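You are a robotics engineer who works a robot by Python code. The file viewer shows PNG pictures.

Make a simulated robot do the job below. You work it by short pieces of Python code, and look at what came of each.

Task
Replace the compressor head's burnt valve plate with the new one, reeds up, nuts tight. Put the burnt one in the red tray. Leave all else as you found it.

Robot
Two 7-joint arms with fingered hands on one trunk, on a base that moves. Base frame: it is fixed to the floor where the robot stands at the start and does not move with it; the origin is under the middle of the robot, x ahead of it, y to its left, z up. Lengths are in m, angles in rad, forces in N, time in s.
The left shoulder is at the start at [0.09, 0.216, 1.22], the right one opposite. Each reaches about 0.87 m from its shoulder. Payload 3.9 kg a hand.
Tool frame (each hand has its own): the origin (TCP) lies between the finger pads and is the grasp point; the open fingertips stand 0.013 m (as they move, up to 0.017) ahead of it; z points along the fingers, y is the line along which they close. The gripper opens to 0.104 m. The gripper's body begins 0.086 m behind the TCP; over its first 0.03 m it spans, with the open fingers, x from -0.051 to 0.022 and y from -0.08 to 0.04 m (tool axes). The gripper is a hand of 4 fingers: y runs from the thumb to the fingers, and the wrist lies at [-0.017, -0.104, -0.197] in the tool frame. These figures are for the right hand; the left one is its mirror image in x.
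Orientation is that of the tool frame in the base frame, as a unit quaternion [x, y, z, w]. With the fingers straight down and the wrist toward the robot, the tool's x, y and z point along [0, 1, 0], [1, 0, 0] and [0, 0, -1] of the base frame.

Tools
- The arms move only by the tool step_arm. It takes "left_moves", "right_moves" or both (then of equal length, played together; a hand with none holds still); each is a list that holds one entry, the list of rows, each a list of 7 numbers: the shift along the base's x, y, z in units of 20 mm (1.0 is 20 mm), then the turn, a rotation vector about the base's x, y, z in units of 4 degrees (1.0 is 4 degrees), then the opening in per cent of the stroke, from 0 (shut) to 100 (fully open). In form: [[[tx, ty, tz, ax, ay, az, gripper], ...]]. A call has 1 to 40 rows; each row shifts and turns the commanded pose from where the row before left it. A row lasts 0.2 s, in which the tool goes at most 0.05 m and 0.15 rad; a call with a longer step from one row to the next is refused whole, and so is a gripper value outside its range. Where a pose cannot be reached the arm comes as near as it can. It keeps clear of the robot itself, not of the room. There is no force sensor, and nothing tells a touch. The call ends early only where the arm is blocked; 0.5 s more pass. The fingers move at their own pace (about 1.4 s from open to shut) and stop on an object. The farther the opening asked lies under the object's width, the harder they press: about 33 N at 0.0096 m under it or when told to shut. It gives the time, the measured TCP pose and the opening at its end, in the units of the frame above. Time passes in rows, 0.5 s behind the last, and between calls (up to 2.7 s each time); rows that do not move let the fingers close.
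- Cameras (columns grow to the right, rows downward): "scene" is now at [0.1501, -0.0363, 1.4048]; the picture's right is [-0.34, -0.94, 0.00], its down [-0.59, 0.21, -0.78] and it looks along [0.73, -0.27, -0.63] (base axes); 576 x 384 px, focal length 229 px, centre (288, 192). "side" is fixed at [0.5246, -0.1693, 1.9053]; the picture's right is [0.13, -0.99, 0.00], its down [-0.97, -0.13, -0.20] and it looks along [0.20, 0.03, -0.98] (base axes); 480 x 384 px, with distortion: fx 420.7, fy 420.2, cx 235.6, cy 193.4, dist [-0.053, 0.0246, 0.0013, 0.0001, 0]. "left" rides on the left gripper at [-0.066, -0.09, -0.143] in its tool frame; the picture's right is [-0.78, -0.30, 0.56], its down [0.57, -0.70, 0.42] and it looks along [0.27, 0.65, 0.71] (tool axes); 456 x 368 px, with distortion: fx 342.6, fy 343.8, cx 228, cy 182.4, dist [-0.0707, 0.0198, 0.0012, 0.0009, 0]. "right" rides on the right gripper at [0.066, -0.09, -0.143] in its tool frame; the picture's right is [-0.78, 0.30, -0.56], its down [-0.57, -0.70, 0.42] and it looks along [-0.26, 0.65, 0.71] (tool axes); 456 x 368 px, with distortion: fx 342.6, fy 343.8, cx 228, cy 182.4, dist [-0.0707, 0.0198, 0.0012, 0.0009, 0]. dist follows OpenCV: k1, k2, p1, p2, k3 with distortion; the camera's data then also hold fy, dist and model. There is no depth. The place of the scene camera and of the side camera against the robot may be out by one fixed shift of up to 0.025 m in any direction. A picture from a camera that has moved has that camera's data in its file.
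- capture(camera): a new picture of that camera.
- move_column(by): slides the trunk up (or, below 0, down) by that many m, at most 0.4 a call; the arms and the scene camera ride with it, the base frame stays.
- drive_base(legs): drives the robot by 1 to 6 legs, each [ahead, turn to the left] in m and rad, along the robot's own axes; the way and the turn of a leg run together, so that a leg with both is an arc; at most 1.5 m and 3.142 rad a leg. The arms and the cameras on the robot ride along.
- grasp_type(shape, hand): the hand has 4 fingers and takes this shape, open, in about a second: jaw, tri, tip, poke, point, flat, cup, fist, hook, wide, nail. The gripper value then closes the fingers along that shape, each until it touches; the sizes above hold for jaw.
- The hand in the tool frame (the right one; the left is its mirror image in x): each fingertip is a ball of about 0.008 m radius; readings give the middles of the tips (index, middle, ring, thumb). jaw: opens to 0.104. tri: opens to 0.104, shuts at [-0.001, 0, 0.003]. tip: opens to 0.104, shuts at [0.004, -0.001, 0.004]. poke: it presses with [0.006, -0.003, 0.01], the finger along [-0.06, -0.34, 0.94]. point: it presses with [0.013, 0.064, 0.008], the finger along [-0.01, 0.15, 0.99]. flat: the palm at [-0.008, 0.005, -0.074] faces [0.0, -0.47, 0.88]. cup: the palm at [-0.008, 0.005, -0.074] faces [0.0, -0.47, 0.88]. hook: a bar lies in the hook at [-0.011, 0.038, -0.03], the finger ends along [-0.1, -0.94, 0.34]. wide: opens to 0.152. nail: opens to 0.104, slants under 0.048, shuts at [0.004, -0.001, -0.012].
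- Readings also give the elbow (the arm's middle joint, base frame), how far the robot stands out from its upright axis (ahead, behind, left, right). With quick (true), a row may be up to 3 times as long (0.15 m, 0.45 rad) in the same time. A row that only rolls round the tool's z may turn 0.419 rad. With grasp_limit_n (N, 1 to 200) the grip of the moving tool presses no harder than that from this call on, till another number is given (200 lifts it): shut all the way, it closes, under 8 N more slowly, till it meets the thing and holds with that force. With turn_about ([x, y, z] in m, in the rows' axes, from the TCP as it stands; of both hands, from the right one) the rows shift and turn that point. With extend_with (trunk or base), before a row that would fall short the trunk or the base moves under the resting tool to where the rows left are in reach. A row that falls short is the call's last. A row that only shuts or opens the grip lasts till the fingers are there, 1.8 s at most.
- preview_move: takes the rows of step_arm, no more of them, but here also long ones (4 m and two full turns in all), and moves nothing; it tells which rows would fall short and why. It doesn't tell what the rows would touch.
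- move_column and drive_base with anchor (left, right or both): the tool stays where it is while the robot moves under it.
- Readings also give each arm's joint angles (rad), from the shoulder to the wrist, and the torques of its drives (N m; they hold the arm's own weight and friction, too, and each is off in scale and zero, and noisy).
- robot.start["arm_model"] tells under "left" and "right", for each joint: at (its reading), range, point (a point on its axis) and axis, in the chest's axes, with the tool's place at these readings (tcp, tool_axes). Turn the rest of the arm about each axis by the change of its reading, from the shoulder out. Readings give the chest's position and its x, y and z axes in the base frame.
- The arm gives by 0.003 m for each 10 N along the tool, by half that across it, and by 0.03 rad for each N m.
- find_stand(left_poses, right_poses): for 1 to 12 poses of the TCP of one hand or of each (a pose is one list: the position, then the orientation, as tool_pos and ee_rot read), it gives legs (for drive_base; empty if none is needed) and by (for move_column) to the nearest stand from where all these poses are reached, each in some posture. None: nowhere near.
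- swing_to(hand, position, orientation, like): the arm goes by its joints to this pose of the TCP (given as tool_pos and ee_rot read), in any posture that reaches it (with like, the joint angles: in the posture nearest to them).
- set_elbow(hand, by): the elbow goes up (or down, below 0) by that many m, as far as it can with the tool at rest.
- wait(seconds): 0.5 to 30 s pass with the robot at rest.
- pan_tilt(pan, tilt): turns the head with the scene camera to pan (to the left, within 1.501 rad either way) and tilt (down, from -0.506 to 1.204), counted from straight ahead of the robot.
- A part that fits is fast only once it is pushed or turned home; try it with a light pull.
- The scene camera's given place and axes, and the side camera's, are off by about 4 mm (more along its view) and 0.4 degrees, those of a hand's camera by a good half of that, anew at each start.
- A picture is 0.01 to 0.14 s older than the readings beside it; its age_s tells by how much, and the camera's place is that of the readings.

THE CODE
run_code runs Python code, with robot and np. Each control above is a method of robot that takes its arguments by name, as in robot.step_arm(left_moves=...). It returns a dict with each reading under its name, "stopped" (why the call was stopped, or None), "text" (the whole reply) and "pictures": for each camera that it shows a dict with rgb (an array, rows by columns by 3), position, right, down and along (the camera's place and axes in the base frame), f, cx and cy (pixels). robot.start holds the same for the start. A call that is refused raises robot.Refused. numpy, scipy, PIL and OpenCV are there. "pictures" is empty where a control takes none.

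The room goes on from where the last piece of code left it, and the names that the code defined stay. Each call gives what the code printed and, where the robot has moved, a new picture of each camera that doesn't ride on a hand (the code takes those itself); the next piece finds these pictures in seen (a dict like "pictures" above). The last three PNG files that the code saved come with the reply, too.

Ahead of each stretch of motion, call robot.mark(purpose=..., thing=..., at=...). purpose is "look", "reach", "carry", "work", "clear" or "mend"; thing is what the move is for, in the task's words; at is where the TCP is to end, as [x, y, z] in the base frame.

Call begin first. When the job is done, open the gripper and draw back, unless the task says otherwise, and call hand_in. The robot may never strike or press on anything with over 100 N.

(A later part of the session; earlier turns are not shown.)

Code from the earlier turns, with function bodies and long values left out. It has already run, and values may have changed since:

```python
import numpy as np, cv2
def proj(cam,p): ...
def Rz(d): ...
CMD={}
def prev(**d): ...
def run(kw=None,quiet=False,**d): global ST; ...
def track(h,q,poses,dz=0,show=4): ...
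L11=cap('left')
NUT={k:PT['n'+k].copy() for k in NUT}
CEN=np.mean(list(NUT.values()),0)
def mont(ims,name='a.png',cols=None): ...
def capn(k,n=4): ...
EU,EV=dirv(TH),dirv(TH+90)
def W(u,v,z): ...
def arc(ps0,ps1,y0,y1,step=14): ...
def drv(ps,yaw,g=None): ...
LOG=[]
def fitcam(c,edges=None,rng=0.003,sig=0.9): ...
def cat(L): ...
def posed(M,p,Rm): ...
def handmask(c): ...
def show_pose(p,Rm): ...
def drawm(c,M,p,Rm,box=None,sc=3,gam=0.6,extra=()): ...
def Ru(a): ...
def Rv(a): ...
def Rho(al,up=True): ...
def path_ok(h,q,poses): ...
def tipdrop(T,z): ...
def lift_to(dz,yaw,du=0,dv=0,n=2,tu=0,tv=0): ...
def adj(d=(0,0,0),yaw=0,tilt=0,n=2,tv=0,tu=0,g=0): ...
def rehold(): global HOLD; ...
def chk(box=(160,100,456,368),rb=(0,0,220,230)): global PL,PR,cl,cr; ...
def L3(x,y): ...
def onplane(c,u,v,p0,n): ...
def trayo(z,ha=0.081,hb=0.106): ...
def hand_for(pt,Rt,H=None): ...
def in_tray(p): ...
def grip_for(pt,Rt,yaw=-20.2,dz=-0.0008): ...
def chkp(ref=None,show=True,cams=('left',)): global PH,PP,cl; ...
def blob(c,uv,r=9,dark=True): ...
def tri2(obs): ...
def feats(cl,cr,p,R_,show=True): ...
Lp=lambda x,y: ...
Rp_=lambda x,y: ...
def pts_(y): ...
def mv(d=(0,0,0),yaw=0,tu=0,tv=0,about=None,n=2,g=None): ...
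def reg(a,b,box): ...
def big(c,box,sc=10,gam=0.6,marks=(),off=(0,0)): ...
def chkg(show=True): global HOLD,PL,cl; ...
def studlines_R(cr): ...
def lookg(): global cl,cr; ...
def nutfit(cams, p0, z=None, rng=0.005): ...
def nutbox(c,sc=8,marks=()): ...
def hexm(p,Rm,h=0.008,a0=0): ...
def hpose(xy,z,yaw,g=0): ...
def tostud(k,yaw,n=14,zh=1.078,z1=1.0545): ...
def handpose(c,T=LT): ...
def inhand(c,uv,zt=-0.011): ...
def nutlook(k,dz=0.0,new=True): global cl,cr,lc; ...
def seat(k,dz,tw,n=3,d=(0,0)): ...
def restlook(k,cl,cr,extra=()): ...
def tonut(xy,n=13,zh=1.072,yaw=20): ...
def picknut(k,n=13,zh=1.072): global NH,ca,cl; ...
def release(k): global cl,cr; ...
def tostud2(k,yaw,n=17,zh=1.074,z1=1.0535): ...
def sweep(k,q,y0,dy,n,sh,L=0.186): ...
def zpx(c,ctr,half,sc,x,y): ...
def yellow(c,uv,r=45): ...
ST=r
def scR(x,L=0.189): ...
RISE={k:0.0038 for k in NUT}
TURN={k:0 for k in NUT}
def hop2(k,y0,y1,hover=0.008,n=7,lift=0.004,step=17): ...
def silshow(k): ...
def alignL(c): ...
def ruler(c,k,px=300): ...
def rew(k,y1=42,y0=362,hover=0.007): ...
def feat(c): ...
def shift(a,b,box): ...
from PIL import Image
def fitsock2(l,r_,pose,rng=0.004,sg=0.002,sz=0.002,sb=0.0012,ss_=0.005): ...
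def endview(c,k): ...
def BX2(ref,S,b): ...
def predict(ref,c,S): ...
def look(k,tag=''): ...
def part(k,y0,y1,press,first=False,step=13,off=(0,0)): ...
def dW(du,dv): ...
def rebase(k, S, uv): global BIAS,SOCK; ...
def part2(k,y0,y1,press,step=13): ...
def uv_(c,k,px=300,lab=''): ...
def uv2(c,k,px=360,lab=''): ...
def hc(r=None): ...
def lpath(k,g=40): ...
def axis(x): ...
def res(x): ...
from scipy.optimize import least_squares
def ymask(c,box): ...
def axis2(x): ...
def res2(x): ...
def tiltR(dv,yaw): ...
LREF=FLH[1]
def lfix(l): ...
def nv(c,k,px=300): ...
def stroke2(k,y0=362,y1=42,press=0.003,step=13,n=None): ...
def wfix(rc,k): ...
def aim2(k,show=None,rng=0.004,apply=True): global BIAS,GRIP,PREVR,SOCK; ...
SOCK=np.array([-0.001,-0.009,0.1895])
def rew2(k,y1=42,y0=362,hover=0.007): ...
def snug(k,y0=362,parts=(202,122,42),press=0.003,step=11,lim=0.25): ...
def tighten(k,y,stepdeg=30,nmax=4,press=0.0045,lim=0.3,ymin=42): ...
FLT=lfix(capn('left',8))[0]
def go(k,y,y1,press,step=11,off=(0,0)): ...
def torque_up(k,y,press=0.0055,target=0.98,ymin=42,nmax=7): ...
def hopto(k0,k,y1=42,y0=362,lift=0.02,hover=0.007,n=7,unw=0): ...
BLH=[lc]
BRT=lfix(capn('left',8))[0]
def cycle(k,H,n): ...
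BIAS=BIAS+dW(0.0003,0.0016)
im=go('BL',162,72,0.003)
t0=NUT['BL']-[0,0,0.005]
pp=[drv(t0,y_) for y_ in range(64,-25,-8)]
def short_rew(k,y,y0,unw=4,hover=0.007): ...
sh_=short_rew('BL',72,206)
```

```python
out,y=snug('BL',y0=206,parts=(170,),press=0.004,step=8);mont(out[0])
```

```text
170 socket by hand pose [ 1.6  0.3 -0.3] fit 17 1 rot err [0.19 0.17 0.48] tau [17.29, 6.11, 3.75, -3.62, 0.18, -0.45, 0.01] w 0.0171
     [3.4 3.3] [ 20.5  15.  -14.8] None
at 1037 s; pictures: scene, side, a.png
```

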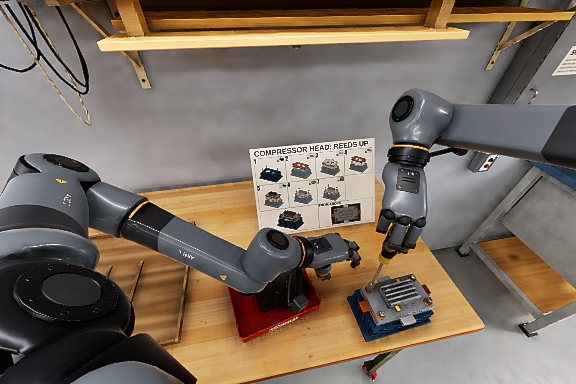

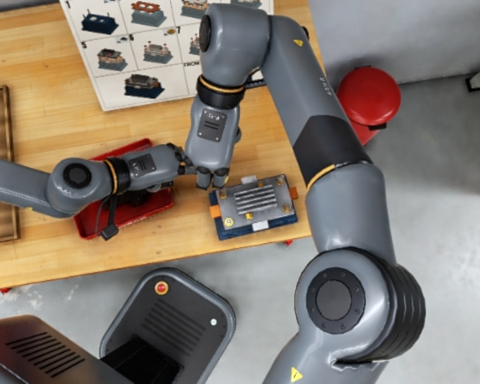

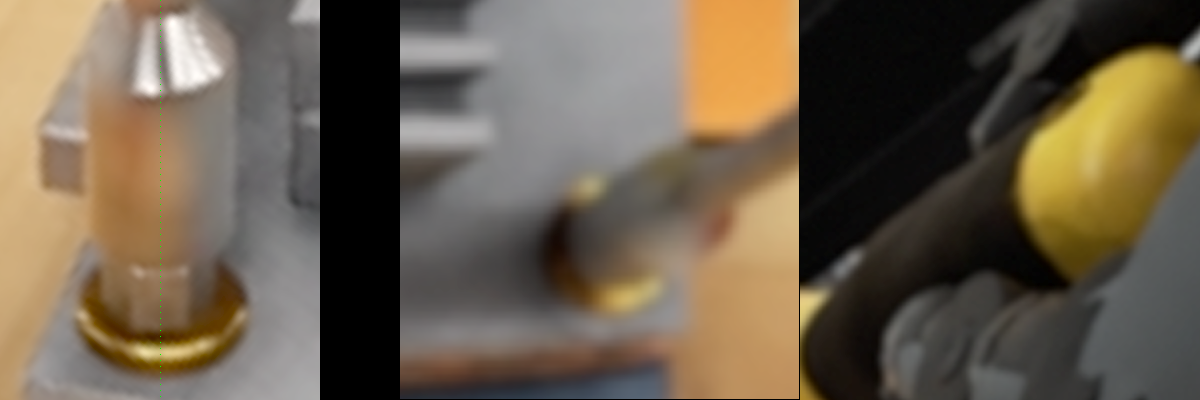

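```python
BIAS=BIAS+dW(0.0,-0.0014)
im=go('BL',170,124,0.0035,step=6);mont(im)
```

```text
124 socket by hand pose [ 2.7  0.7 -2.8] fit 17 1 rot err [ 0.24 -0.01  0.72] tau [22.04, 6.58, 7.25, -4.04, 1.84, 0.48, 0.29] w 0.0171
     [2.7 3.3] [ 10.1  20.5 -10.8  16.2   7.2 -14.8] None
at 1039 s; pictures: scene, side, a.png
```

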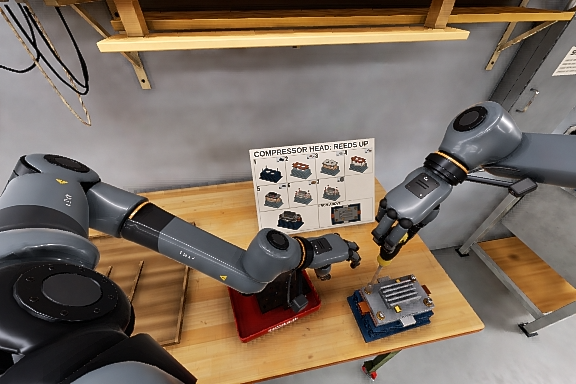

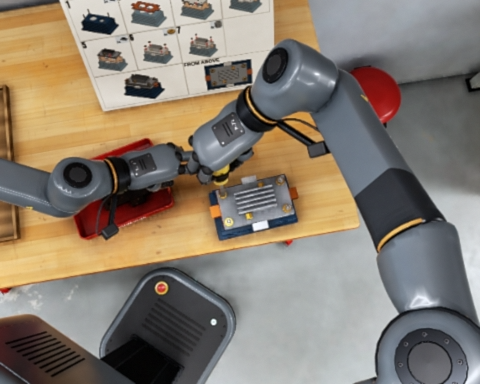

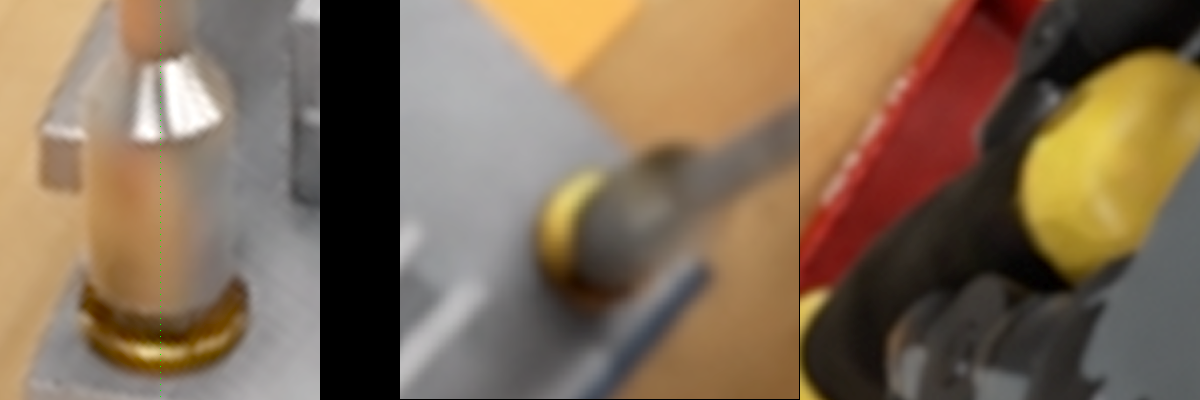

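```python
BIAS=BIAS+dW(0.002,0.0005)
out,y=torque_up('BL',124,press=0.005,ymin=34);print(y);mont([o_[0] for o_ in out]+[o_[1][:,:380] for o_ in out],cols=len(out))
```

```text
86 socket by hand pose [ 1.3  1.4 -4.3] fit 17 1 rot err [ 0.42 -0.02  0.88] tau [18.81, 5.23, 6.84, -4.15, 1.31, -0.3, 0.27] w 0.0173
     [-1.   3.1] [  8.2  18.7 -11.2  18.1   3.3 -14.5] None
48 socket by hand pose [ 0.9 -1.3 -5.3] fit 18 1 rot err [-0.06 -0.1   1.18] tau [16.49, 3.85, 5.21, -5.32, 1.23, -1.33, 0.54] w 0.0175
     [-1.   2.4] [  8.2  18.7 -11.2  18.1   3.  -15.9] None
34 socket by hand pose [ 0.3 -1.4 -4.3] fit 18 1 rot err [-0.11 -0.06  1.07] tau [14.98, 4.03, 4.04, -6.32, 1.19, -1.71, 0.71] w 0.0175
     [-1.6  2.3] [  8.1  18.  -11.2  18.1   1.4 -15.9] None
34
at 1043 s; pictures: scene, side, a.png
```

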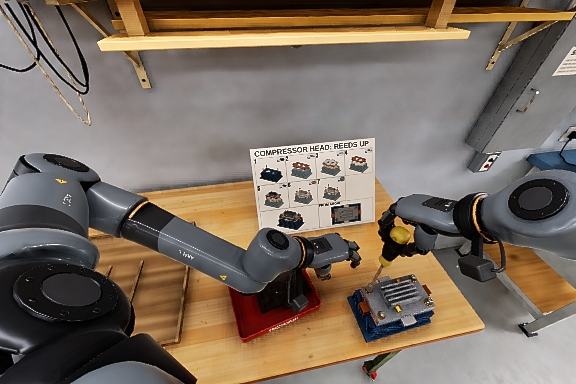

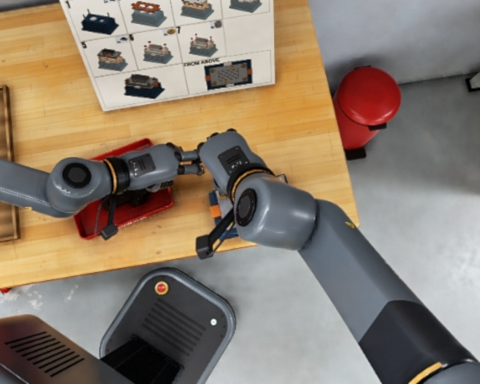

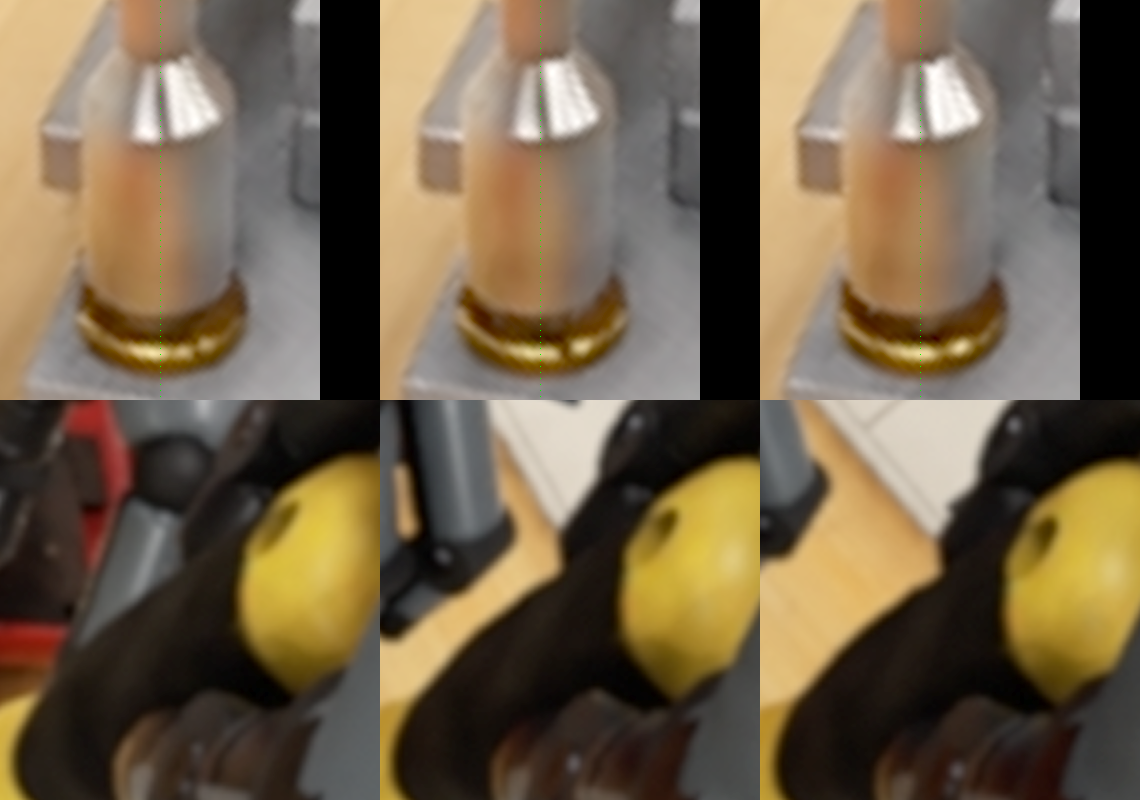

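```python
print(ST['right_joint angles'],[ln for ln in ST['text'].split('\n') if 'allow' in ln])
t0=NUT['BL']-[0,0,0.005];pp=[drv(t0,y_) for y_ in (28,22,16,10)]
_=prev(right=pp);q=track('right',np.array(ST['right_joint angles']),[(p+BIAS,Rm,g) for p,Rm,g in pp],show=1)
pb=pp+[drv(t0+[0,0,0.01],y_) for y_ in range(20,363,18)]
_=prev(right=pb);track('right',q,[(p+BIAS,Rm,g) for p,Rm,g in pb[4:]],show=3)
```

```text
[2.351, 0.998, -2.477, 2.143, -0.293, 0.075, 2.34] ["right joints allow a turn about the tool's z of: [0.0, -6.283]"]
every row is in reach
right fingertips at the last pose, as now bent (base frame): [[0.705, -0.118, 1.229], [0.708, -0.137, 1.227], [0.686, -0.159, 1.295], [0.672, -0.13, 1.228]]
   0 [ 2.43  0.93 -2.54  2.22 -0.02 -0.06  2.23] 0.006
   1 [ 2.44  0.93 -2.52  2.31  0.32 -0.21  1.99] 0.0
   2 [ 2.3   1.02 -2.33  2.39  0.67 -0.45  1.68] 0.0
   3 [ 2.04  1.11 -2.04  2.43  0.8  -0.72  1.55] 0.0
every row is in reach
right fingertips at the last pose, as now bent (base frame): [[0.706, -0.12, 1.239], [0.706, -0.139, 1.237], [0.681, -0.157, 1.305], [0.672, -0.127, 1.238]]
   2 [ 1.74  1.19 -1.6   2.24  1.84 -0.59 -0.12] 0.0
   5 [ 1.33  0.81 -1.02  1.74  2.18 -1.44 -1.17] 0.0
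   8 [ 1.59  0.51 -1.25  1.39  2.29 -1.92 -1.97] 0.0
   10 [ 1.84  0.4  -1.53  1.4   2.29 -1.98 -2.57] 0.0029
   11 [ 1.9   0.39 -1.58  1.5   2.19 -1.98 -2.81] 0.0012
   12 [ 1.89  0.41 -1.55  1.65  2.01 -1.98 -2.97] 0.0166
   13 [ 1.82  0.46 -1.49  1.81  1.8  -1.98 -2.97] 0.0823
   14 [ 1.86  0.54 -1.54  1.99  1.64 -1.94 -2.97] 0.1569
   15 [ 2.04  0.64 -1.71  2.16  1.55 -1.68 -2.97] 0.2323
   16 [ 2.32  0.7  -1.97  2.31  1.47 -1.3  -2.97] 0.2958
   17 [ 2.83  0.45 -2.42  2.39  1.38 -0.58 -2.97] 0.3057
   18 [ 2.94  0.27 -2.54  2.26 -0.13 -0.05 -2.66] 0.162
   19 [ 2.84  0.46 -2.54  2.12 -1.   -0.02 -2.2 ] 0.1026
at 1043 s; pictures: scene, side
```

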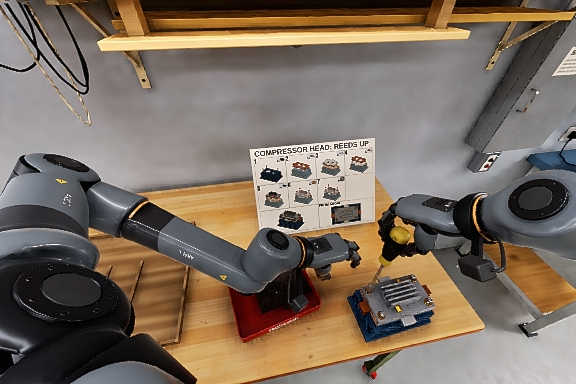

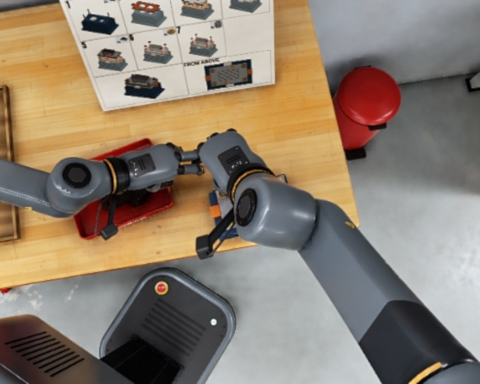

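```python
def short_rew(k,y,y0,unw=4,hover=0.007):
    top=NUT[k]+[0,0,RISE[k]];t0=CMD['right'][0]+CMD['right'][1]@SOCK+BIAS
    pr=[drv(t0,y+unw*0.5),drv(t0+[0,0,0.002],y+unw)]+[drv(top+[0,0,z],y+unw) for z in (0.002,0.007)]+arc(top+[0,0,hover],top+[0,0,hover],y+unw,y0,16)
    r=run(right=pr,quiet=True)
    if r['stopped']: print(r['stopped'])
    sh_=[];lc=aim2(k,show=sh_,rng=0.009);return sh_
sh_=short_rew('BL',34,178,unw=11);BLH.append(LOG[-1][0]);print(hc(),ST['right_joint angles'],ST['right_fingertips']);mont(sh_+[nv(BLH[-1],'BL',px=400),big(LOG[-1][1],(165,175,265,275),sc=4,gam=0.8)])
```

```text
sock [ 17.   -9.7 193.9] grip [2.5 3.5] sh [0.2 0.2] -30.8 fix r [-0.3  2.9] 18 [-0.9 -0. ] 0.25 l [ 0.8  0.5 -0.4] 0.97 bias [ 1.8 -4.8 -2.4] tips [ 20.2  16.  -15.6] 0.0176 off [-3.2 -9.9  5.8]
(array([0.0021, 0.0026]), np.float64(0.018916689891501998)) [1.897, 0.426, -1.929, 1.091, -0.625, 1.866, 0.422] [[0.009, 0.0202, 0.0045], [-0.0113, 0.016, 0.0042], [-0.03, -0.0042, -0.0641], [0.0072, -0.0156, 0.002]]
at 1046 s; pictures: scene, side, a.png
```

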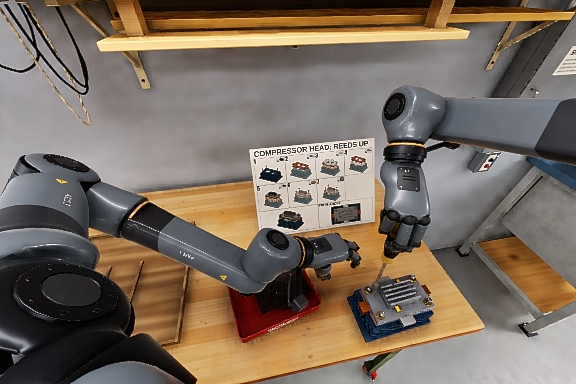

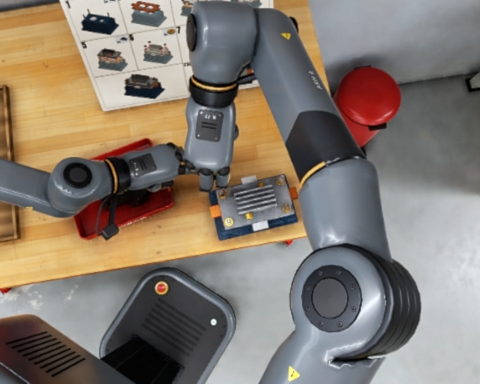

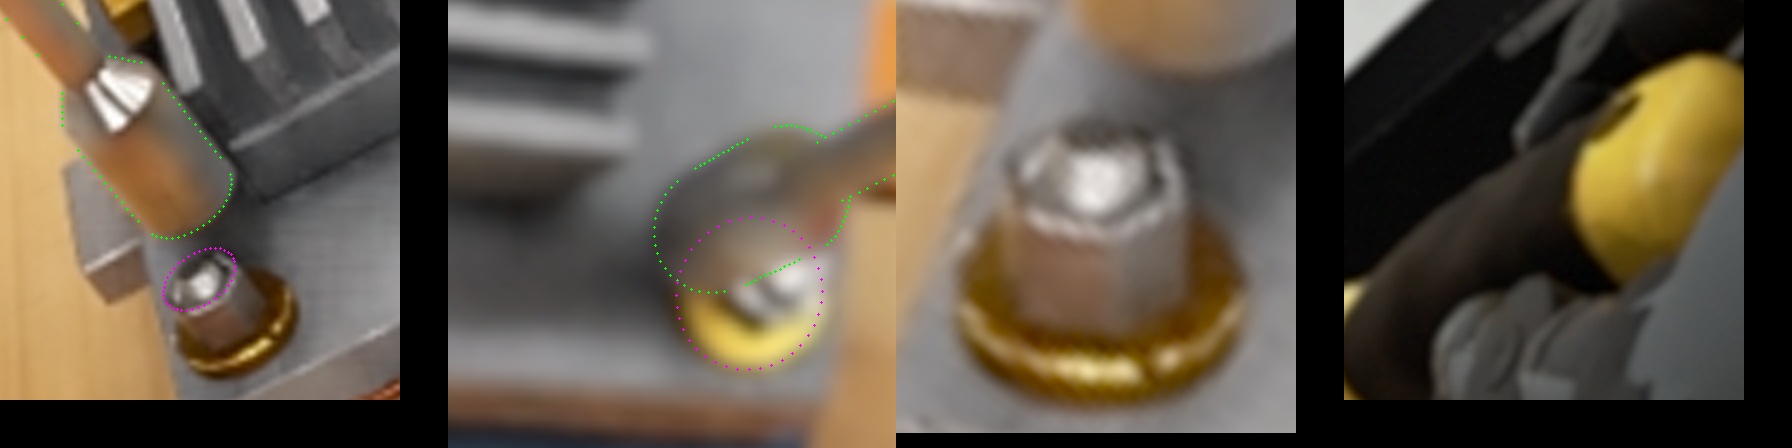

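```python
out,y=snug('BL',y0=178,parts=(140,),press=0.004,step=7);mont(out[0])
```

```text
140 socket by hand pose [ 1.7  0.8 -0.5] fit 16 1 rot err [ 0.31 -0.03  0.38] tau [18.5, 5.52, 5.12, -3.34, 0.52, -0.12, 0.05] w 0.0178
     [2.  2.7] [ 20.2  16.4 -15.2] None
at 1049 s; pictures: scene, side, a.png
```

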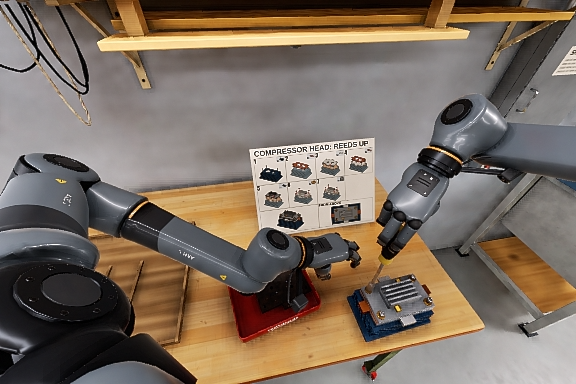

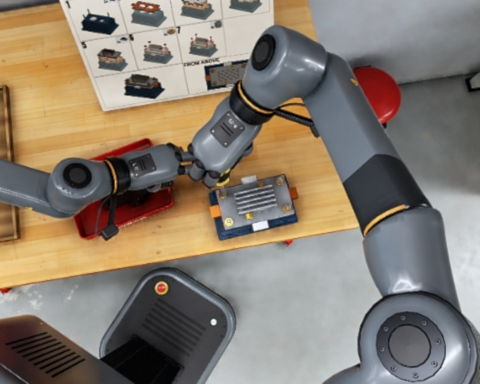

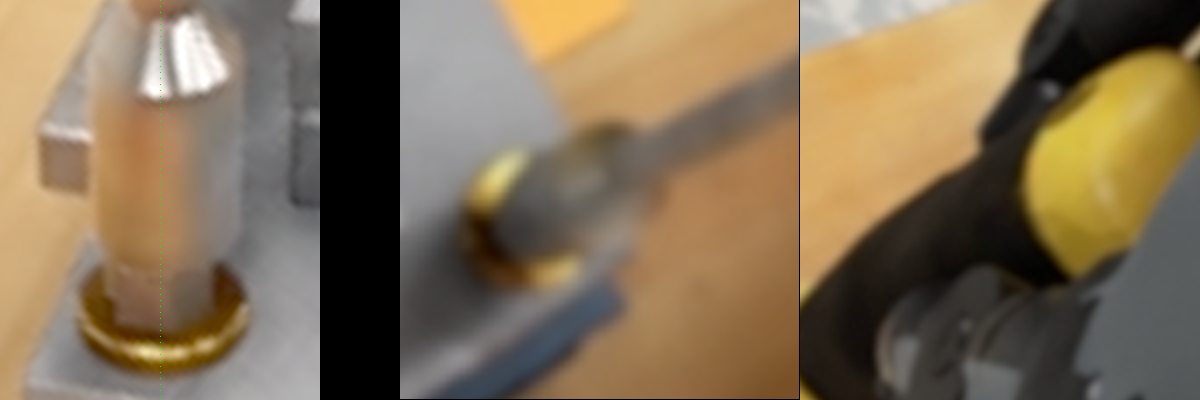

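```python
BIAS=BIAS+dW(-0.0003,-0.001)
im=go('BL',140,96,0.003,step=6);mont(im)
```

```text
96 socket by hand pose [ 2.9  1.9 -3.9] fit 16 1 rot err [ 0.31 -0.26  1.2 ] tau [21.2, 5.58, 8.2, -4.62, 1.95, -0.56, 0.32] w 0.0177
     [-1.6  1.9] [  8.4  17.6 -11.2  17.9   1.3 -16.5] None
at 1052 s; pictures: scene, side, a.png
```

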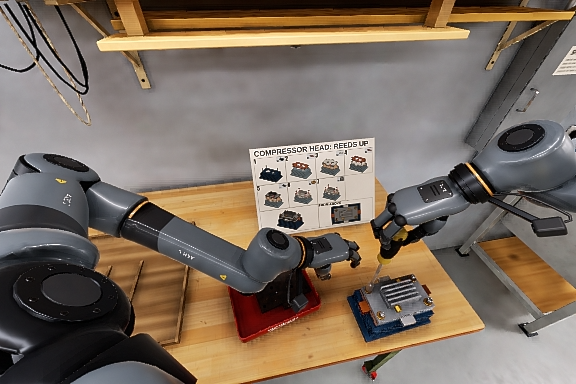

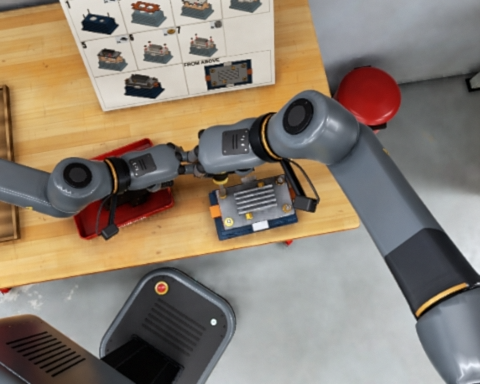

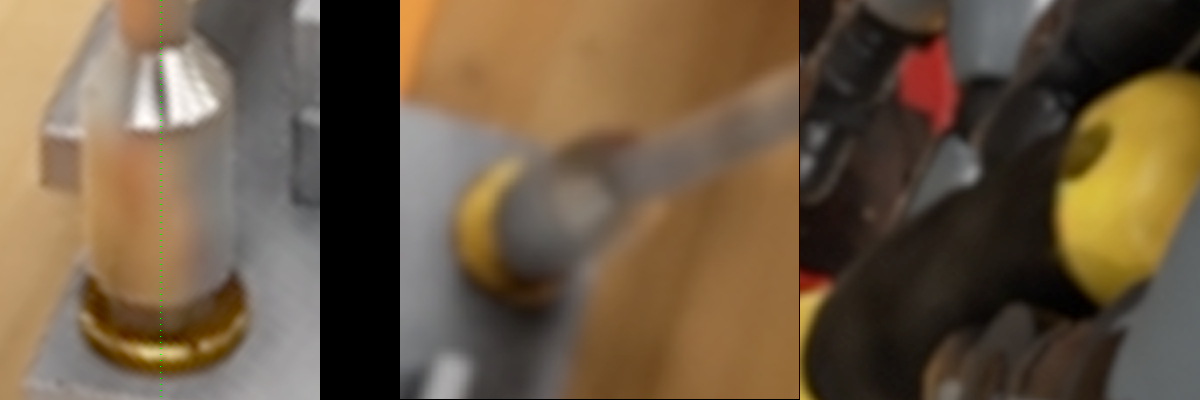

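```python
BIAS=BIAS+dW(0.002,0.001)
def torque_fine(k,y,press=0.005,target=0.98,ymin=42,nmax=5,dmax=14):
    out=[]
    for i in range(nmax):
        t=ST['right_joint torques'][6]
        if t>=target-0.06 or y<=ymin+2: break
        d=min(dmax,max(7,(target-t)/0.017));y1=max(ymin,round(y-d));t1=NUT[k]+[0,0,-press];t0=CMD['right'][0]+CMD['right'][1]@SOCK+BIAS
        m=int(np.ceil((y-y1)/8.0));pr=[drv(t0+(t1-t0)*(j+1)/m,y+(y1-y)*(j+1)/m) for j in range(m)]
        r=run(right=pr,quiet=True);TURN[k]+=y1-y;y=y1
        im,lc,rr=look(k,str(y1));out.append([im[0],im[2]]);print('    ',np.round(hc()[0]*1e3,1),np.round(np.array(r['right_fingertips'])[[0,1,3],:2].ravel()*1e3,1),r['stopped'])
        if r['stopped'] or abs(hc()[0][0])>0.0045 or (r['right_joint torques'][6]<t-0.1) or r['right_fingertips'][3][0]<-0.005: break
    return out,y
out,y=torque_fine('BL',96,nmax=3);print(y);mont([o_[0] for o_ in out]+[o_[1][:,:380] for o_ in out],cols=len(out))
```

```text
82 socket by hand pose [-0.4  2.  -3.7] fit 17 1 rot err [ 0.26 -0.01  1.43] tau [17.53, 5.54, 6.29, -4.32, 1.25, -1.09, 0.63] w 0.0168
     [-3.7  0.8] [  7.4  15.8 -11.2  17.9  -2.5 -17.9] None
68 socket by hand pose [ 0.9  1.4 -4.3] fit 18 1 rot err [ 0.42 -0.24  1.77] tau [17.24, 5.31, 6.09, -4.61, 1.3, -1.34, 0.71] w 0.0169
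     [-3.4  1.1] [  7.9  16.4 -10.   18.9  -2.5 -17.9] None
54 socket by hand pose [-0.   1.  -3.5] fit 18 1 rot err [ 0.1  -0.34  1.87] tau [15.01, 4.7, 4.88, -5.22, 1.25, -1.47, 0.86] w 0.0169
     [-3.9  1.4] [  7.6  16.  -10.   18.9  -3.  -17.2] None
54
at 1054 s; pictures: scene, side, a.png
```

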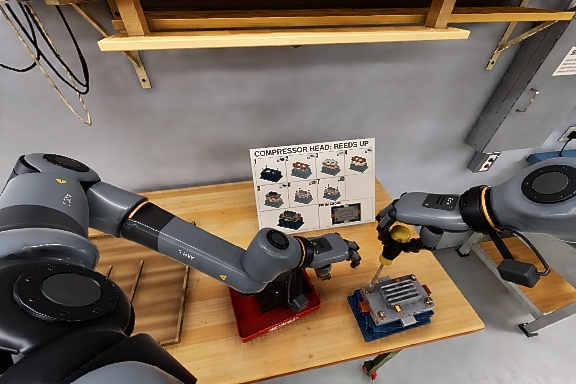

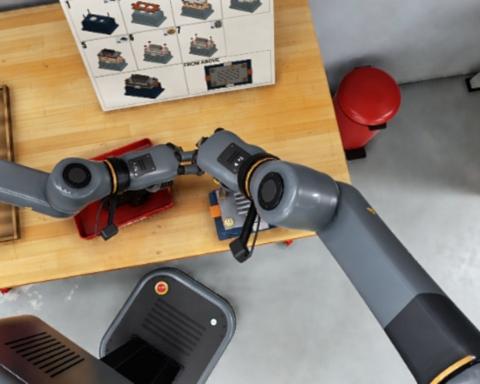

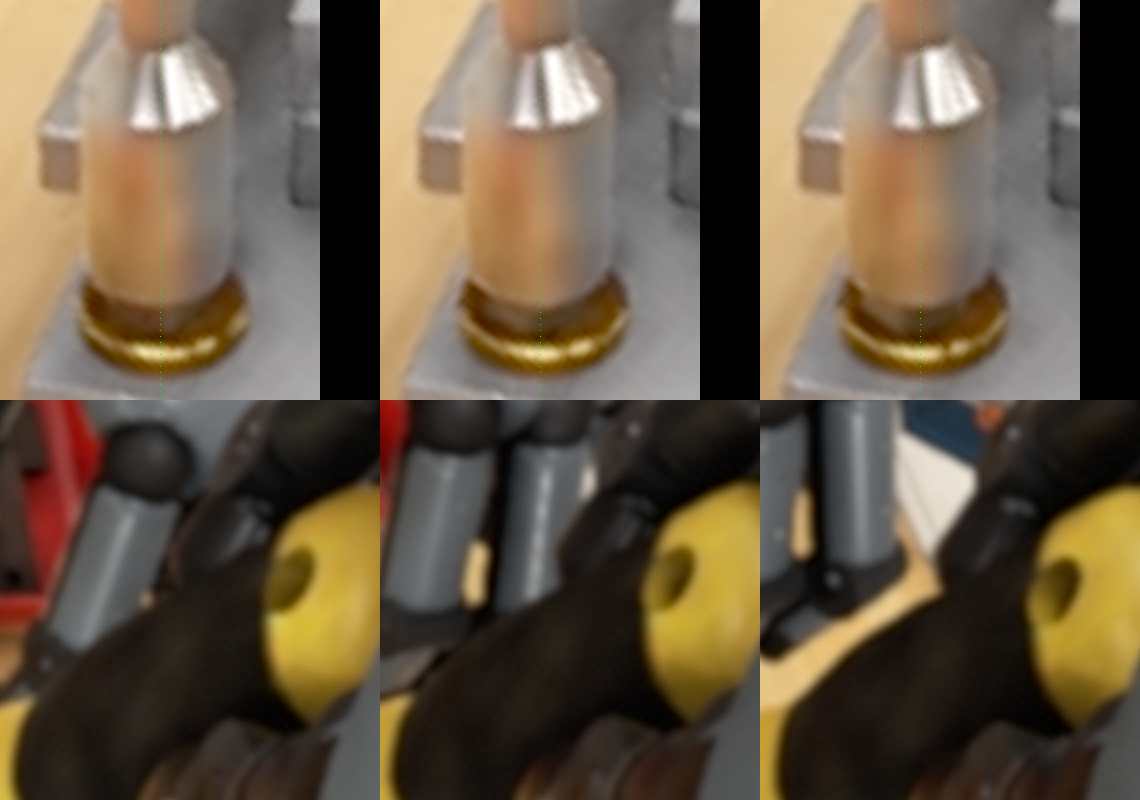

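```python
out,y=torque_fine('BL',54,nmax=1,target=1.0);print(y);mont([o_[0] for o_ in out]+[o_[1][:,:380] for o_ in out])
```

```text
46 socket by hand pose [ 0.8  0.1 -3.7] fit 18 1 rot err [-0.1  -0.5   2.01] tau [15.41, 3.51, 4.06, -5.17, 1.3, -1.57, 0.91] w 0.0169
     [-3.8  1.6] [  7.6  16.  -10.   18.9  -4.2 -16.7] None
46
at 1055 s; pictures: scene, side, a.png
```

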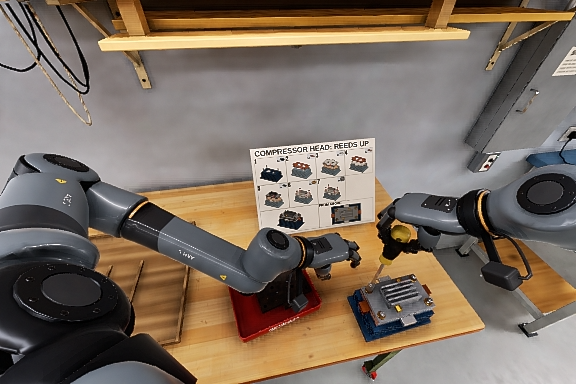

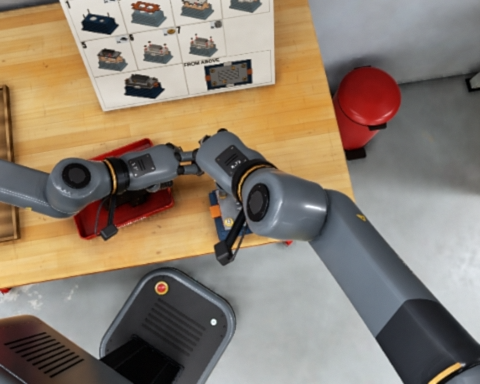

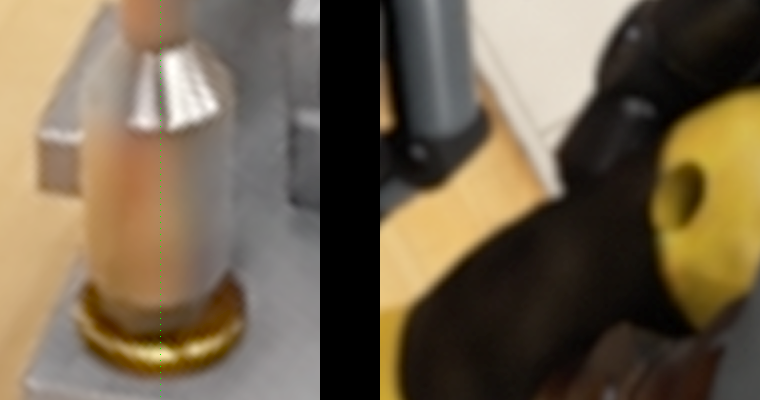

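```python
RISE['FR']=0.0036
pr=hopto('BL','FR',y1=46,unw=14,hover=0.009,lift=0.022)
robot.mark(purpose='reach',thing='front right nut',at=[float(x) for x in pr[-1][0]])
r=run(right=pr,quiet=True);print(r['stopped'],hc(),r['right_joint torques'],r['right_fingertips'])
sh_=[];lc=aim2('FR',sh_,rng=0.010);FRH=[lc];BLT=lfix(capn('left',8))[0]
mont(sh_+[nv(BLT,'FR'),big(LOG[-1][1],(165,175,265,275),sc=4,gam=0.8)]);mont([nv(BLH[-1],'BL',px=460),nv(BLT,'BL',px=460),nv(fitcam(L11,rng=0.004,sig=0.8)[0],'BL',px=460),nv(BLT,'FL',px=460)],'b.png')
```

```text
None (array([-0.0007,  0.0023]), np.float64(0.01904591402548663)) [14.94, 0.2, 7.3, -3.94, 0.32, -1.03, 0.07] [[0.0083, 0.0191, 0.0038], [-0.01, 0.0189, 0.0037], [-0.03, -0.0042, -0.0641], [0.0024, -0.0165, 0.0026]]
sock [ 25.7 -13.  193.9] grip [2.7 3.5] sh [0.2 0.1] -25.9 fix r [-0.7  1.2] 17 [ 0.9 -0.7] 0.26 l [-3.   0.1 -1.2] 0.96 bias [ 3.3 -7.3 -3.1] tips [ 19.1  18.9 -16.5] 0.0173 off [-1.5  6.3 11.1]
at 1061 s; pictures: scene, side, a.png, b.png
```

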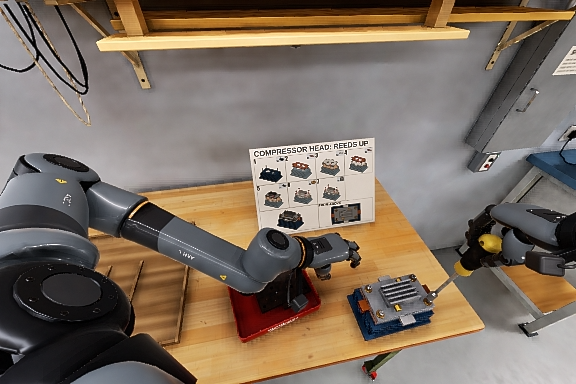

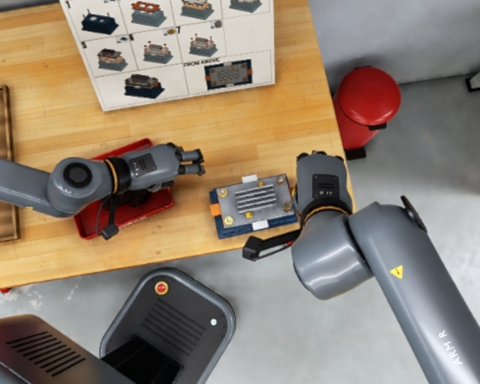

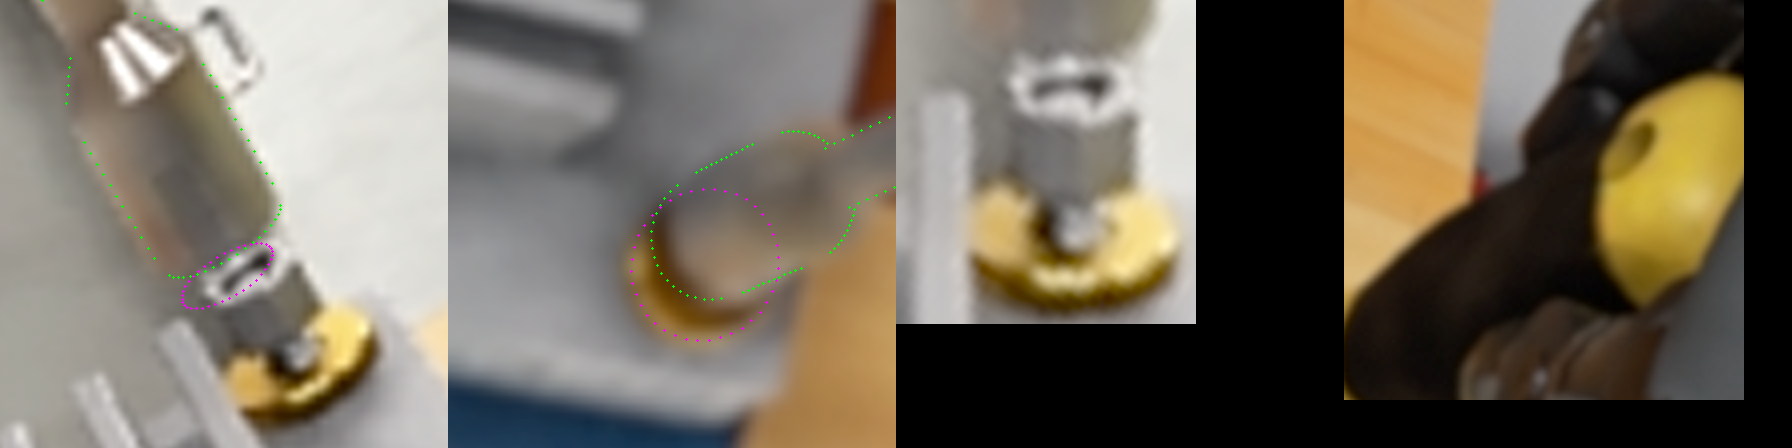

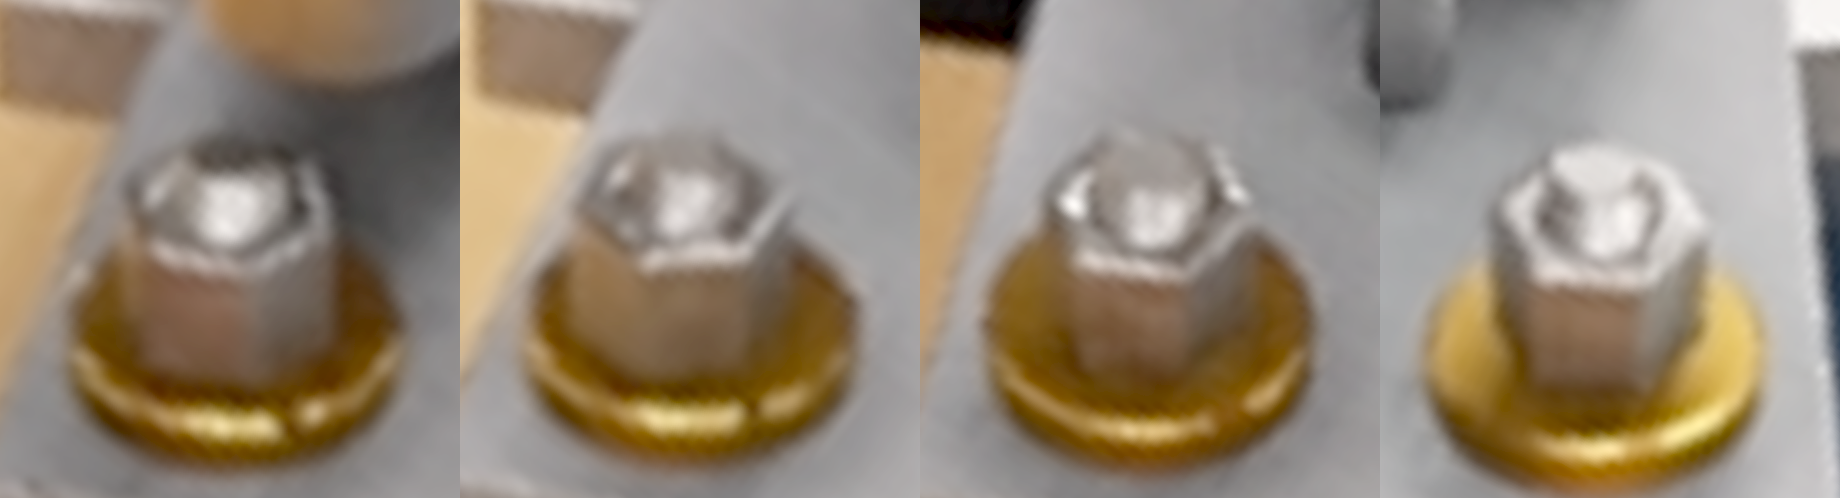

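```python
l=capn('left',6)
boxes={'far':(190,20,260,90),'far2':(20,10,170,100),'wood':(255,160,295,260),'FL':(398,135,436,172),'BL':(316,180,350,212),'FRw':(352,72,378,90),'fins':(318,110,385,172),'tab':(368,195,422,243),'base':(355,255,450,305)}
for n,b in boxes.items(): print(n,np.round(reg(FLT,l,b)[0],2),np.round(reg(BRT,l,b)[0],2),np.round(reg(LREF,FLT,b)[0],2))
a=np.dstack([cv2.cvtColor(FLT['rgb'],cv2.COLOR_RGB2GRAY),cv2.cvtColor(l['rgb'],cv2.COLOR_RGB2GRAY),cv2.cvtColor(l['rgb'],cv2.COLOR_RGB2GRAY)])
Image.fromarray(cv2.resize(a[40:320,200:456],None,fx=4,fy=4,interpolation=cv2.INTER_CUBIC)).save('a.png')
```

```text
far [ 0.16 -0.09] [-0.03 -0.31] [-0.44 -0.88]
far2 [ 0.16 -0.14] [0.38 0.17] [-0.45 -0.5 ]
wood [0.33 0.91] [0.61 0.38] [ 0.66 -0.86]
FL [-4.07  1.14] [-4.13  1.3 ] [1.29 0.78]
BL [-3.53  0.14] [-3.48  0.41] [0.48 0.37]
FRw [-0.32  0.43] [-0.56  0.15] [0.19 0.1 ]
fins [-2.57  0.41] [-2.72  0.54] [ 0.42 -0.23]
tab [-5.48  0.65] [-5.35  0.67] [0.52 0.41]
base [-4.01 -0.7 ] [-3.69 -0.58] [0.51 0.27]
at 1061 s; pictures: a.png
```

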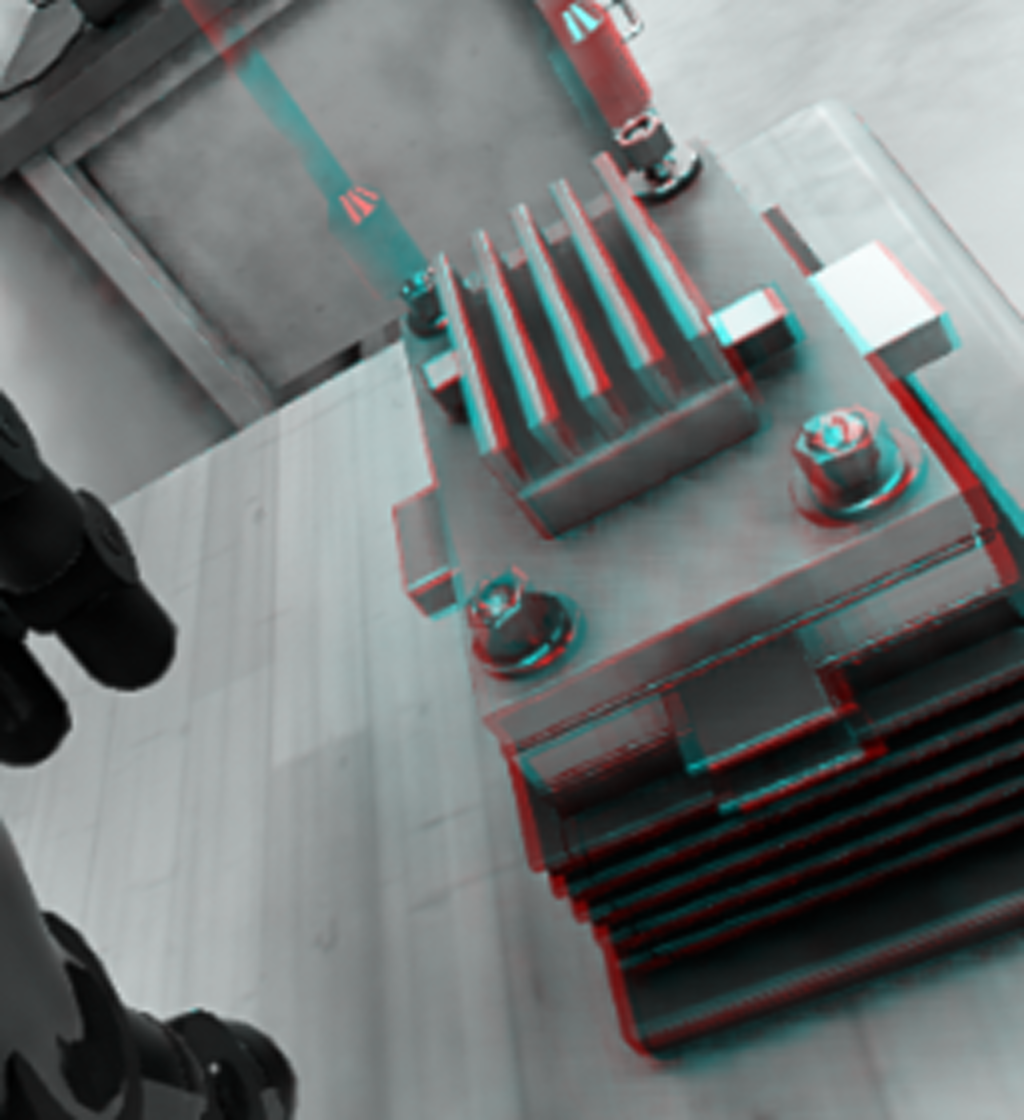

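```python
feat3={'FL':NUT['FL']-[0,0,0.005],'BL':NUT['BL']-[0,0,0.005],'FRw':NUT['FR']-[0,0,0.009],'fins':W(0,0.02,1.05),'tab':W(0,0.085,1.012)}
obsf={n:reg(FLT,l,boxes[n])[0]-[0.16,-0.1] for n in feat3}
def mvp(P_,x): 
    c=np.array([CEN[0],CEN[1],0]);return c+Rz(x[2])@(P_-c)+[x[0]*1e-3,x[1]*1e-3,0]
o=least_squares(lambda x:np.ravel([np.ravel(proj(FLT,mvp(P_,x)[None])-proj(FLT,P_[None]))-obsf[n] for n,P_ in feat3.items()]),[0,0,0.]);print(o.x,np.round(o.fun,2))
X=o.x;NUT={n:mvp(P_,X) for n,P_ in NUT.items()};CEN=np.array(CEN)+np.r_[X[:2]*1e-3,np.zeros(len(CEN)-2)];EU=Rz(X[2])@EU;EV=Rz(X[2])@EV;print(NUT,CEN)
LREF=dict(FLT);LREF['rgb']=l['rgb']
sh_=[];lc=aim2('FR',sh_,rng=0.005);FRH=[lc];mont(sh_+[nv(lc,'FR'),nv(lc,'FL'),nv(lc,'BL')])
```

```text
[ 1.9117 -0.5629 -1.0384] [-0.27  0.31 -0.17 -0.09 -0.17 -0.5   0.02  0.07  0.47 -0.01]
{'FL': array([ 0.6375, -0.145 ,  1.0416]), 'BL': array([ 0.6939, -0.1247,  1.0416]), 'BR': array([ 0.7358, -0.2413,  1.0415]), 'FR': array([ 0.6795, -0.2616,  1.0416])} [ 0.6867 -0.1931  1.0416]
sock [ 23.3 -10.1 194.5] grip [1.8 3.2] sh [0.2 0.2] -25.9 fix r [0.2 0.7] 17 [ 0.4 -0.6] 0.26 l [-0.5 -0.2 -0.9] 1.0 bias [ 4.2 -7.8 -3.1] tips [ 19.1  18.9 -16.5] 0.0173 off [ 0.7  2.9 10.8]
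at 1061 s; pictures: none, as the robot has not moved
```

```python
mont(sh_+[nv(lc,'FR'),nv(lc,'FL'),nv(lc,'BL'),big(LOG[-1][1],(70,175,270,335),sc=2,gam=0.8)],cols=3)
```

```text
at 1061 s; pictures: a.png
```

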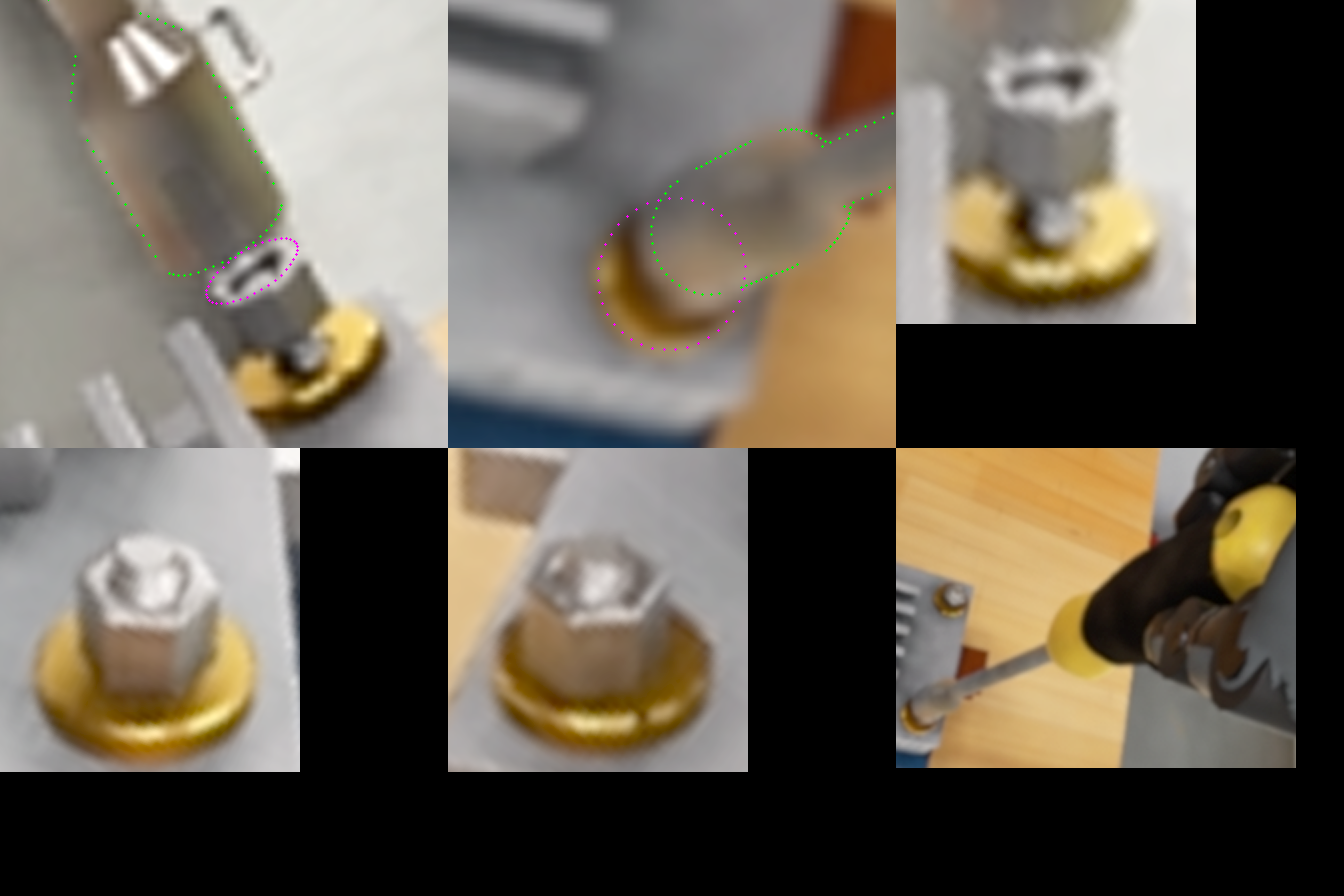

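```python
GRIP=np.array([0.0005,0.0028,0.004]);k='FR';top=NUT[k]+[0,0,RISE[k]]
pp=[drv(top+[0,0,0.004],362)]+arc(top,top,362,42,13);_=prev(right=pp)
q=track('right',np.array(ST['right_joint angles']),[(p+BIAS,Rm,g) for p,Rm,g in pp],show=4)
```

```text
every row is in reach
right fingertips at the last pose, as now bent (base frame): [[0.685, -0.244, 1.239], [0.698, -0.258, 1.242], [0.685, -0.284, 1.31], [0.663, -0.272, 1.24]]
   3 [ 1.84  1.26 -1.64  2.14 -1.99  1.23 -1.78] 0.0
   7 [ 2.02  0.87 -1.84  1.79 -1.67  1.64 -1.07] 0.0
   11 [ 2.03  0.65 -2.03  1.36 -1.16  1.84 -0.57] 0.0
   15 [ 1.86  0.69 -2.02  1.13 -0.76  1.93  0.06] 0.0
   19 [ 1.64  0.97 -1.76  1.28 -0.59  1.65  0.84] 0.0
   23 [ 1.44  1.32 -1.53  1.68 -0.67  1.07  1.59] 0.0
   27 [ 1.53  1.51 -1.61  1.97 -1.05  0.63  2.46] 0.0001
at 1061 s; pictures: scene, side
```

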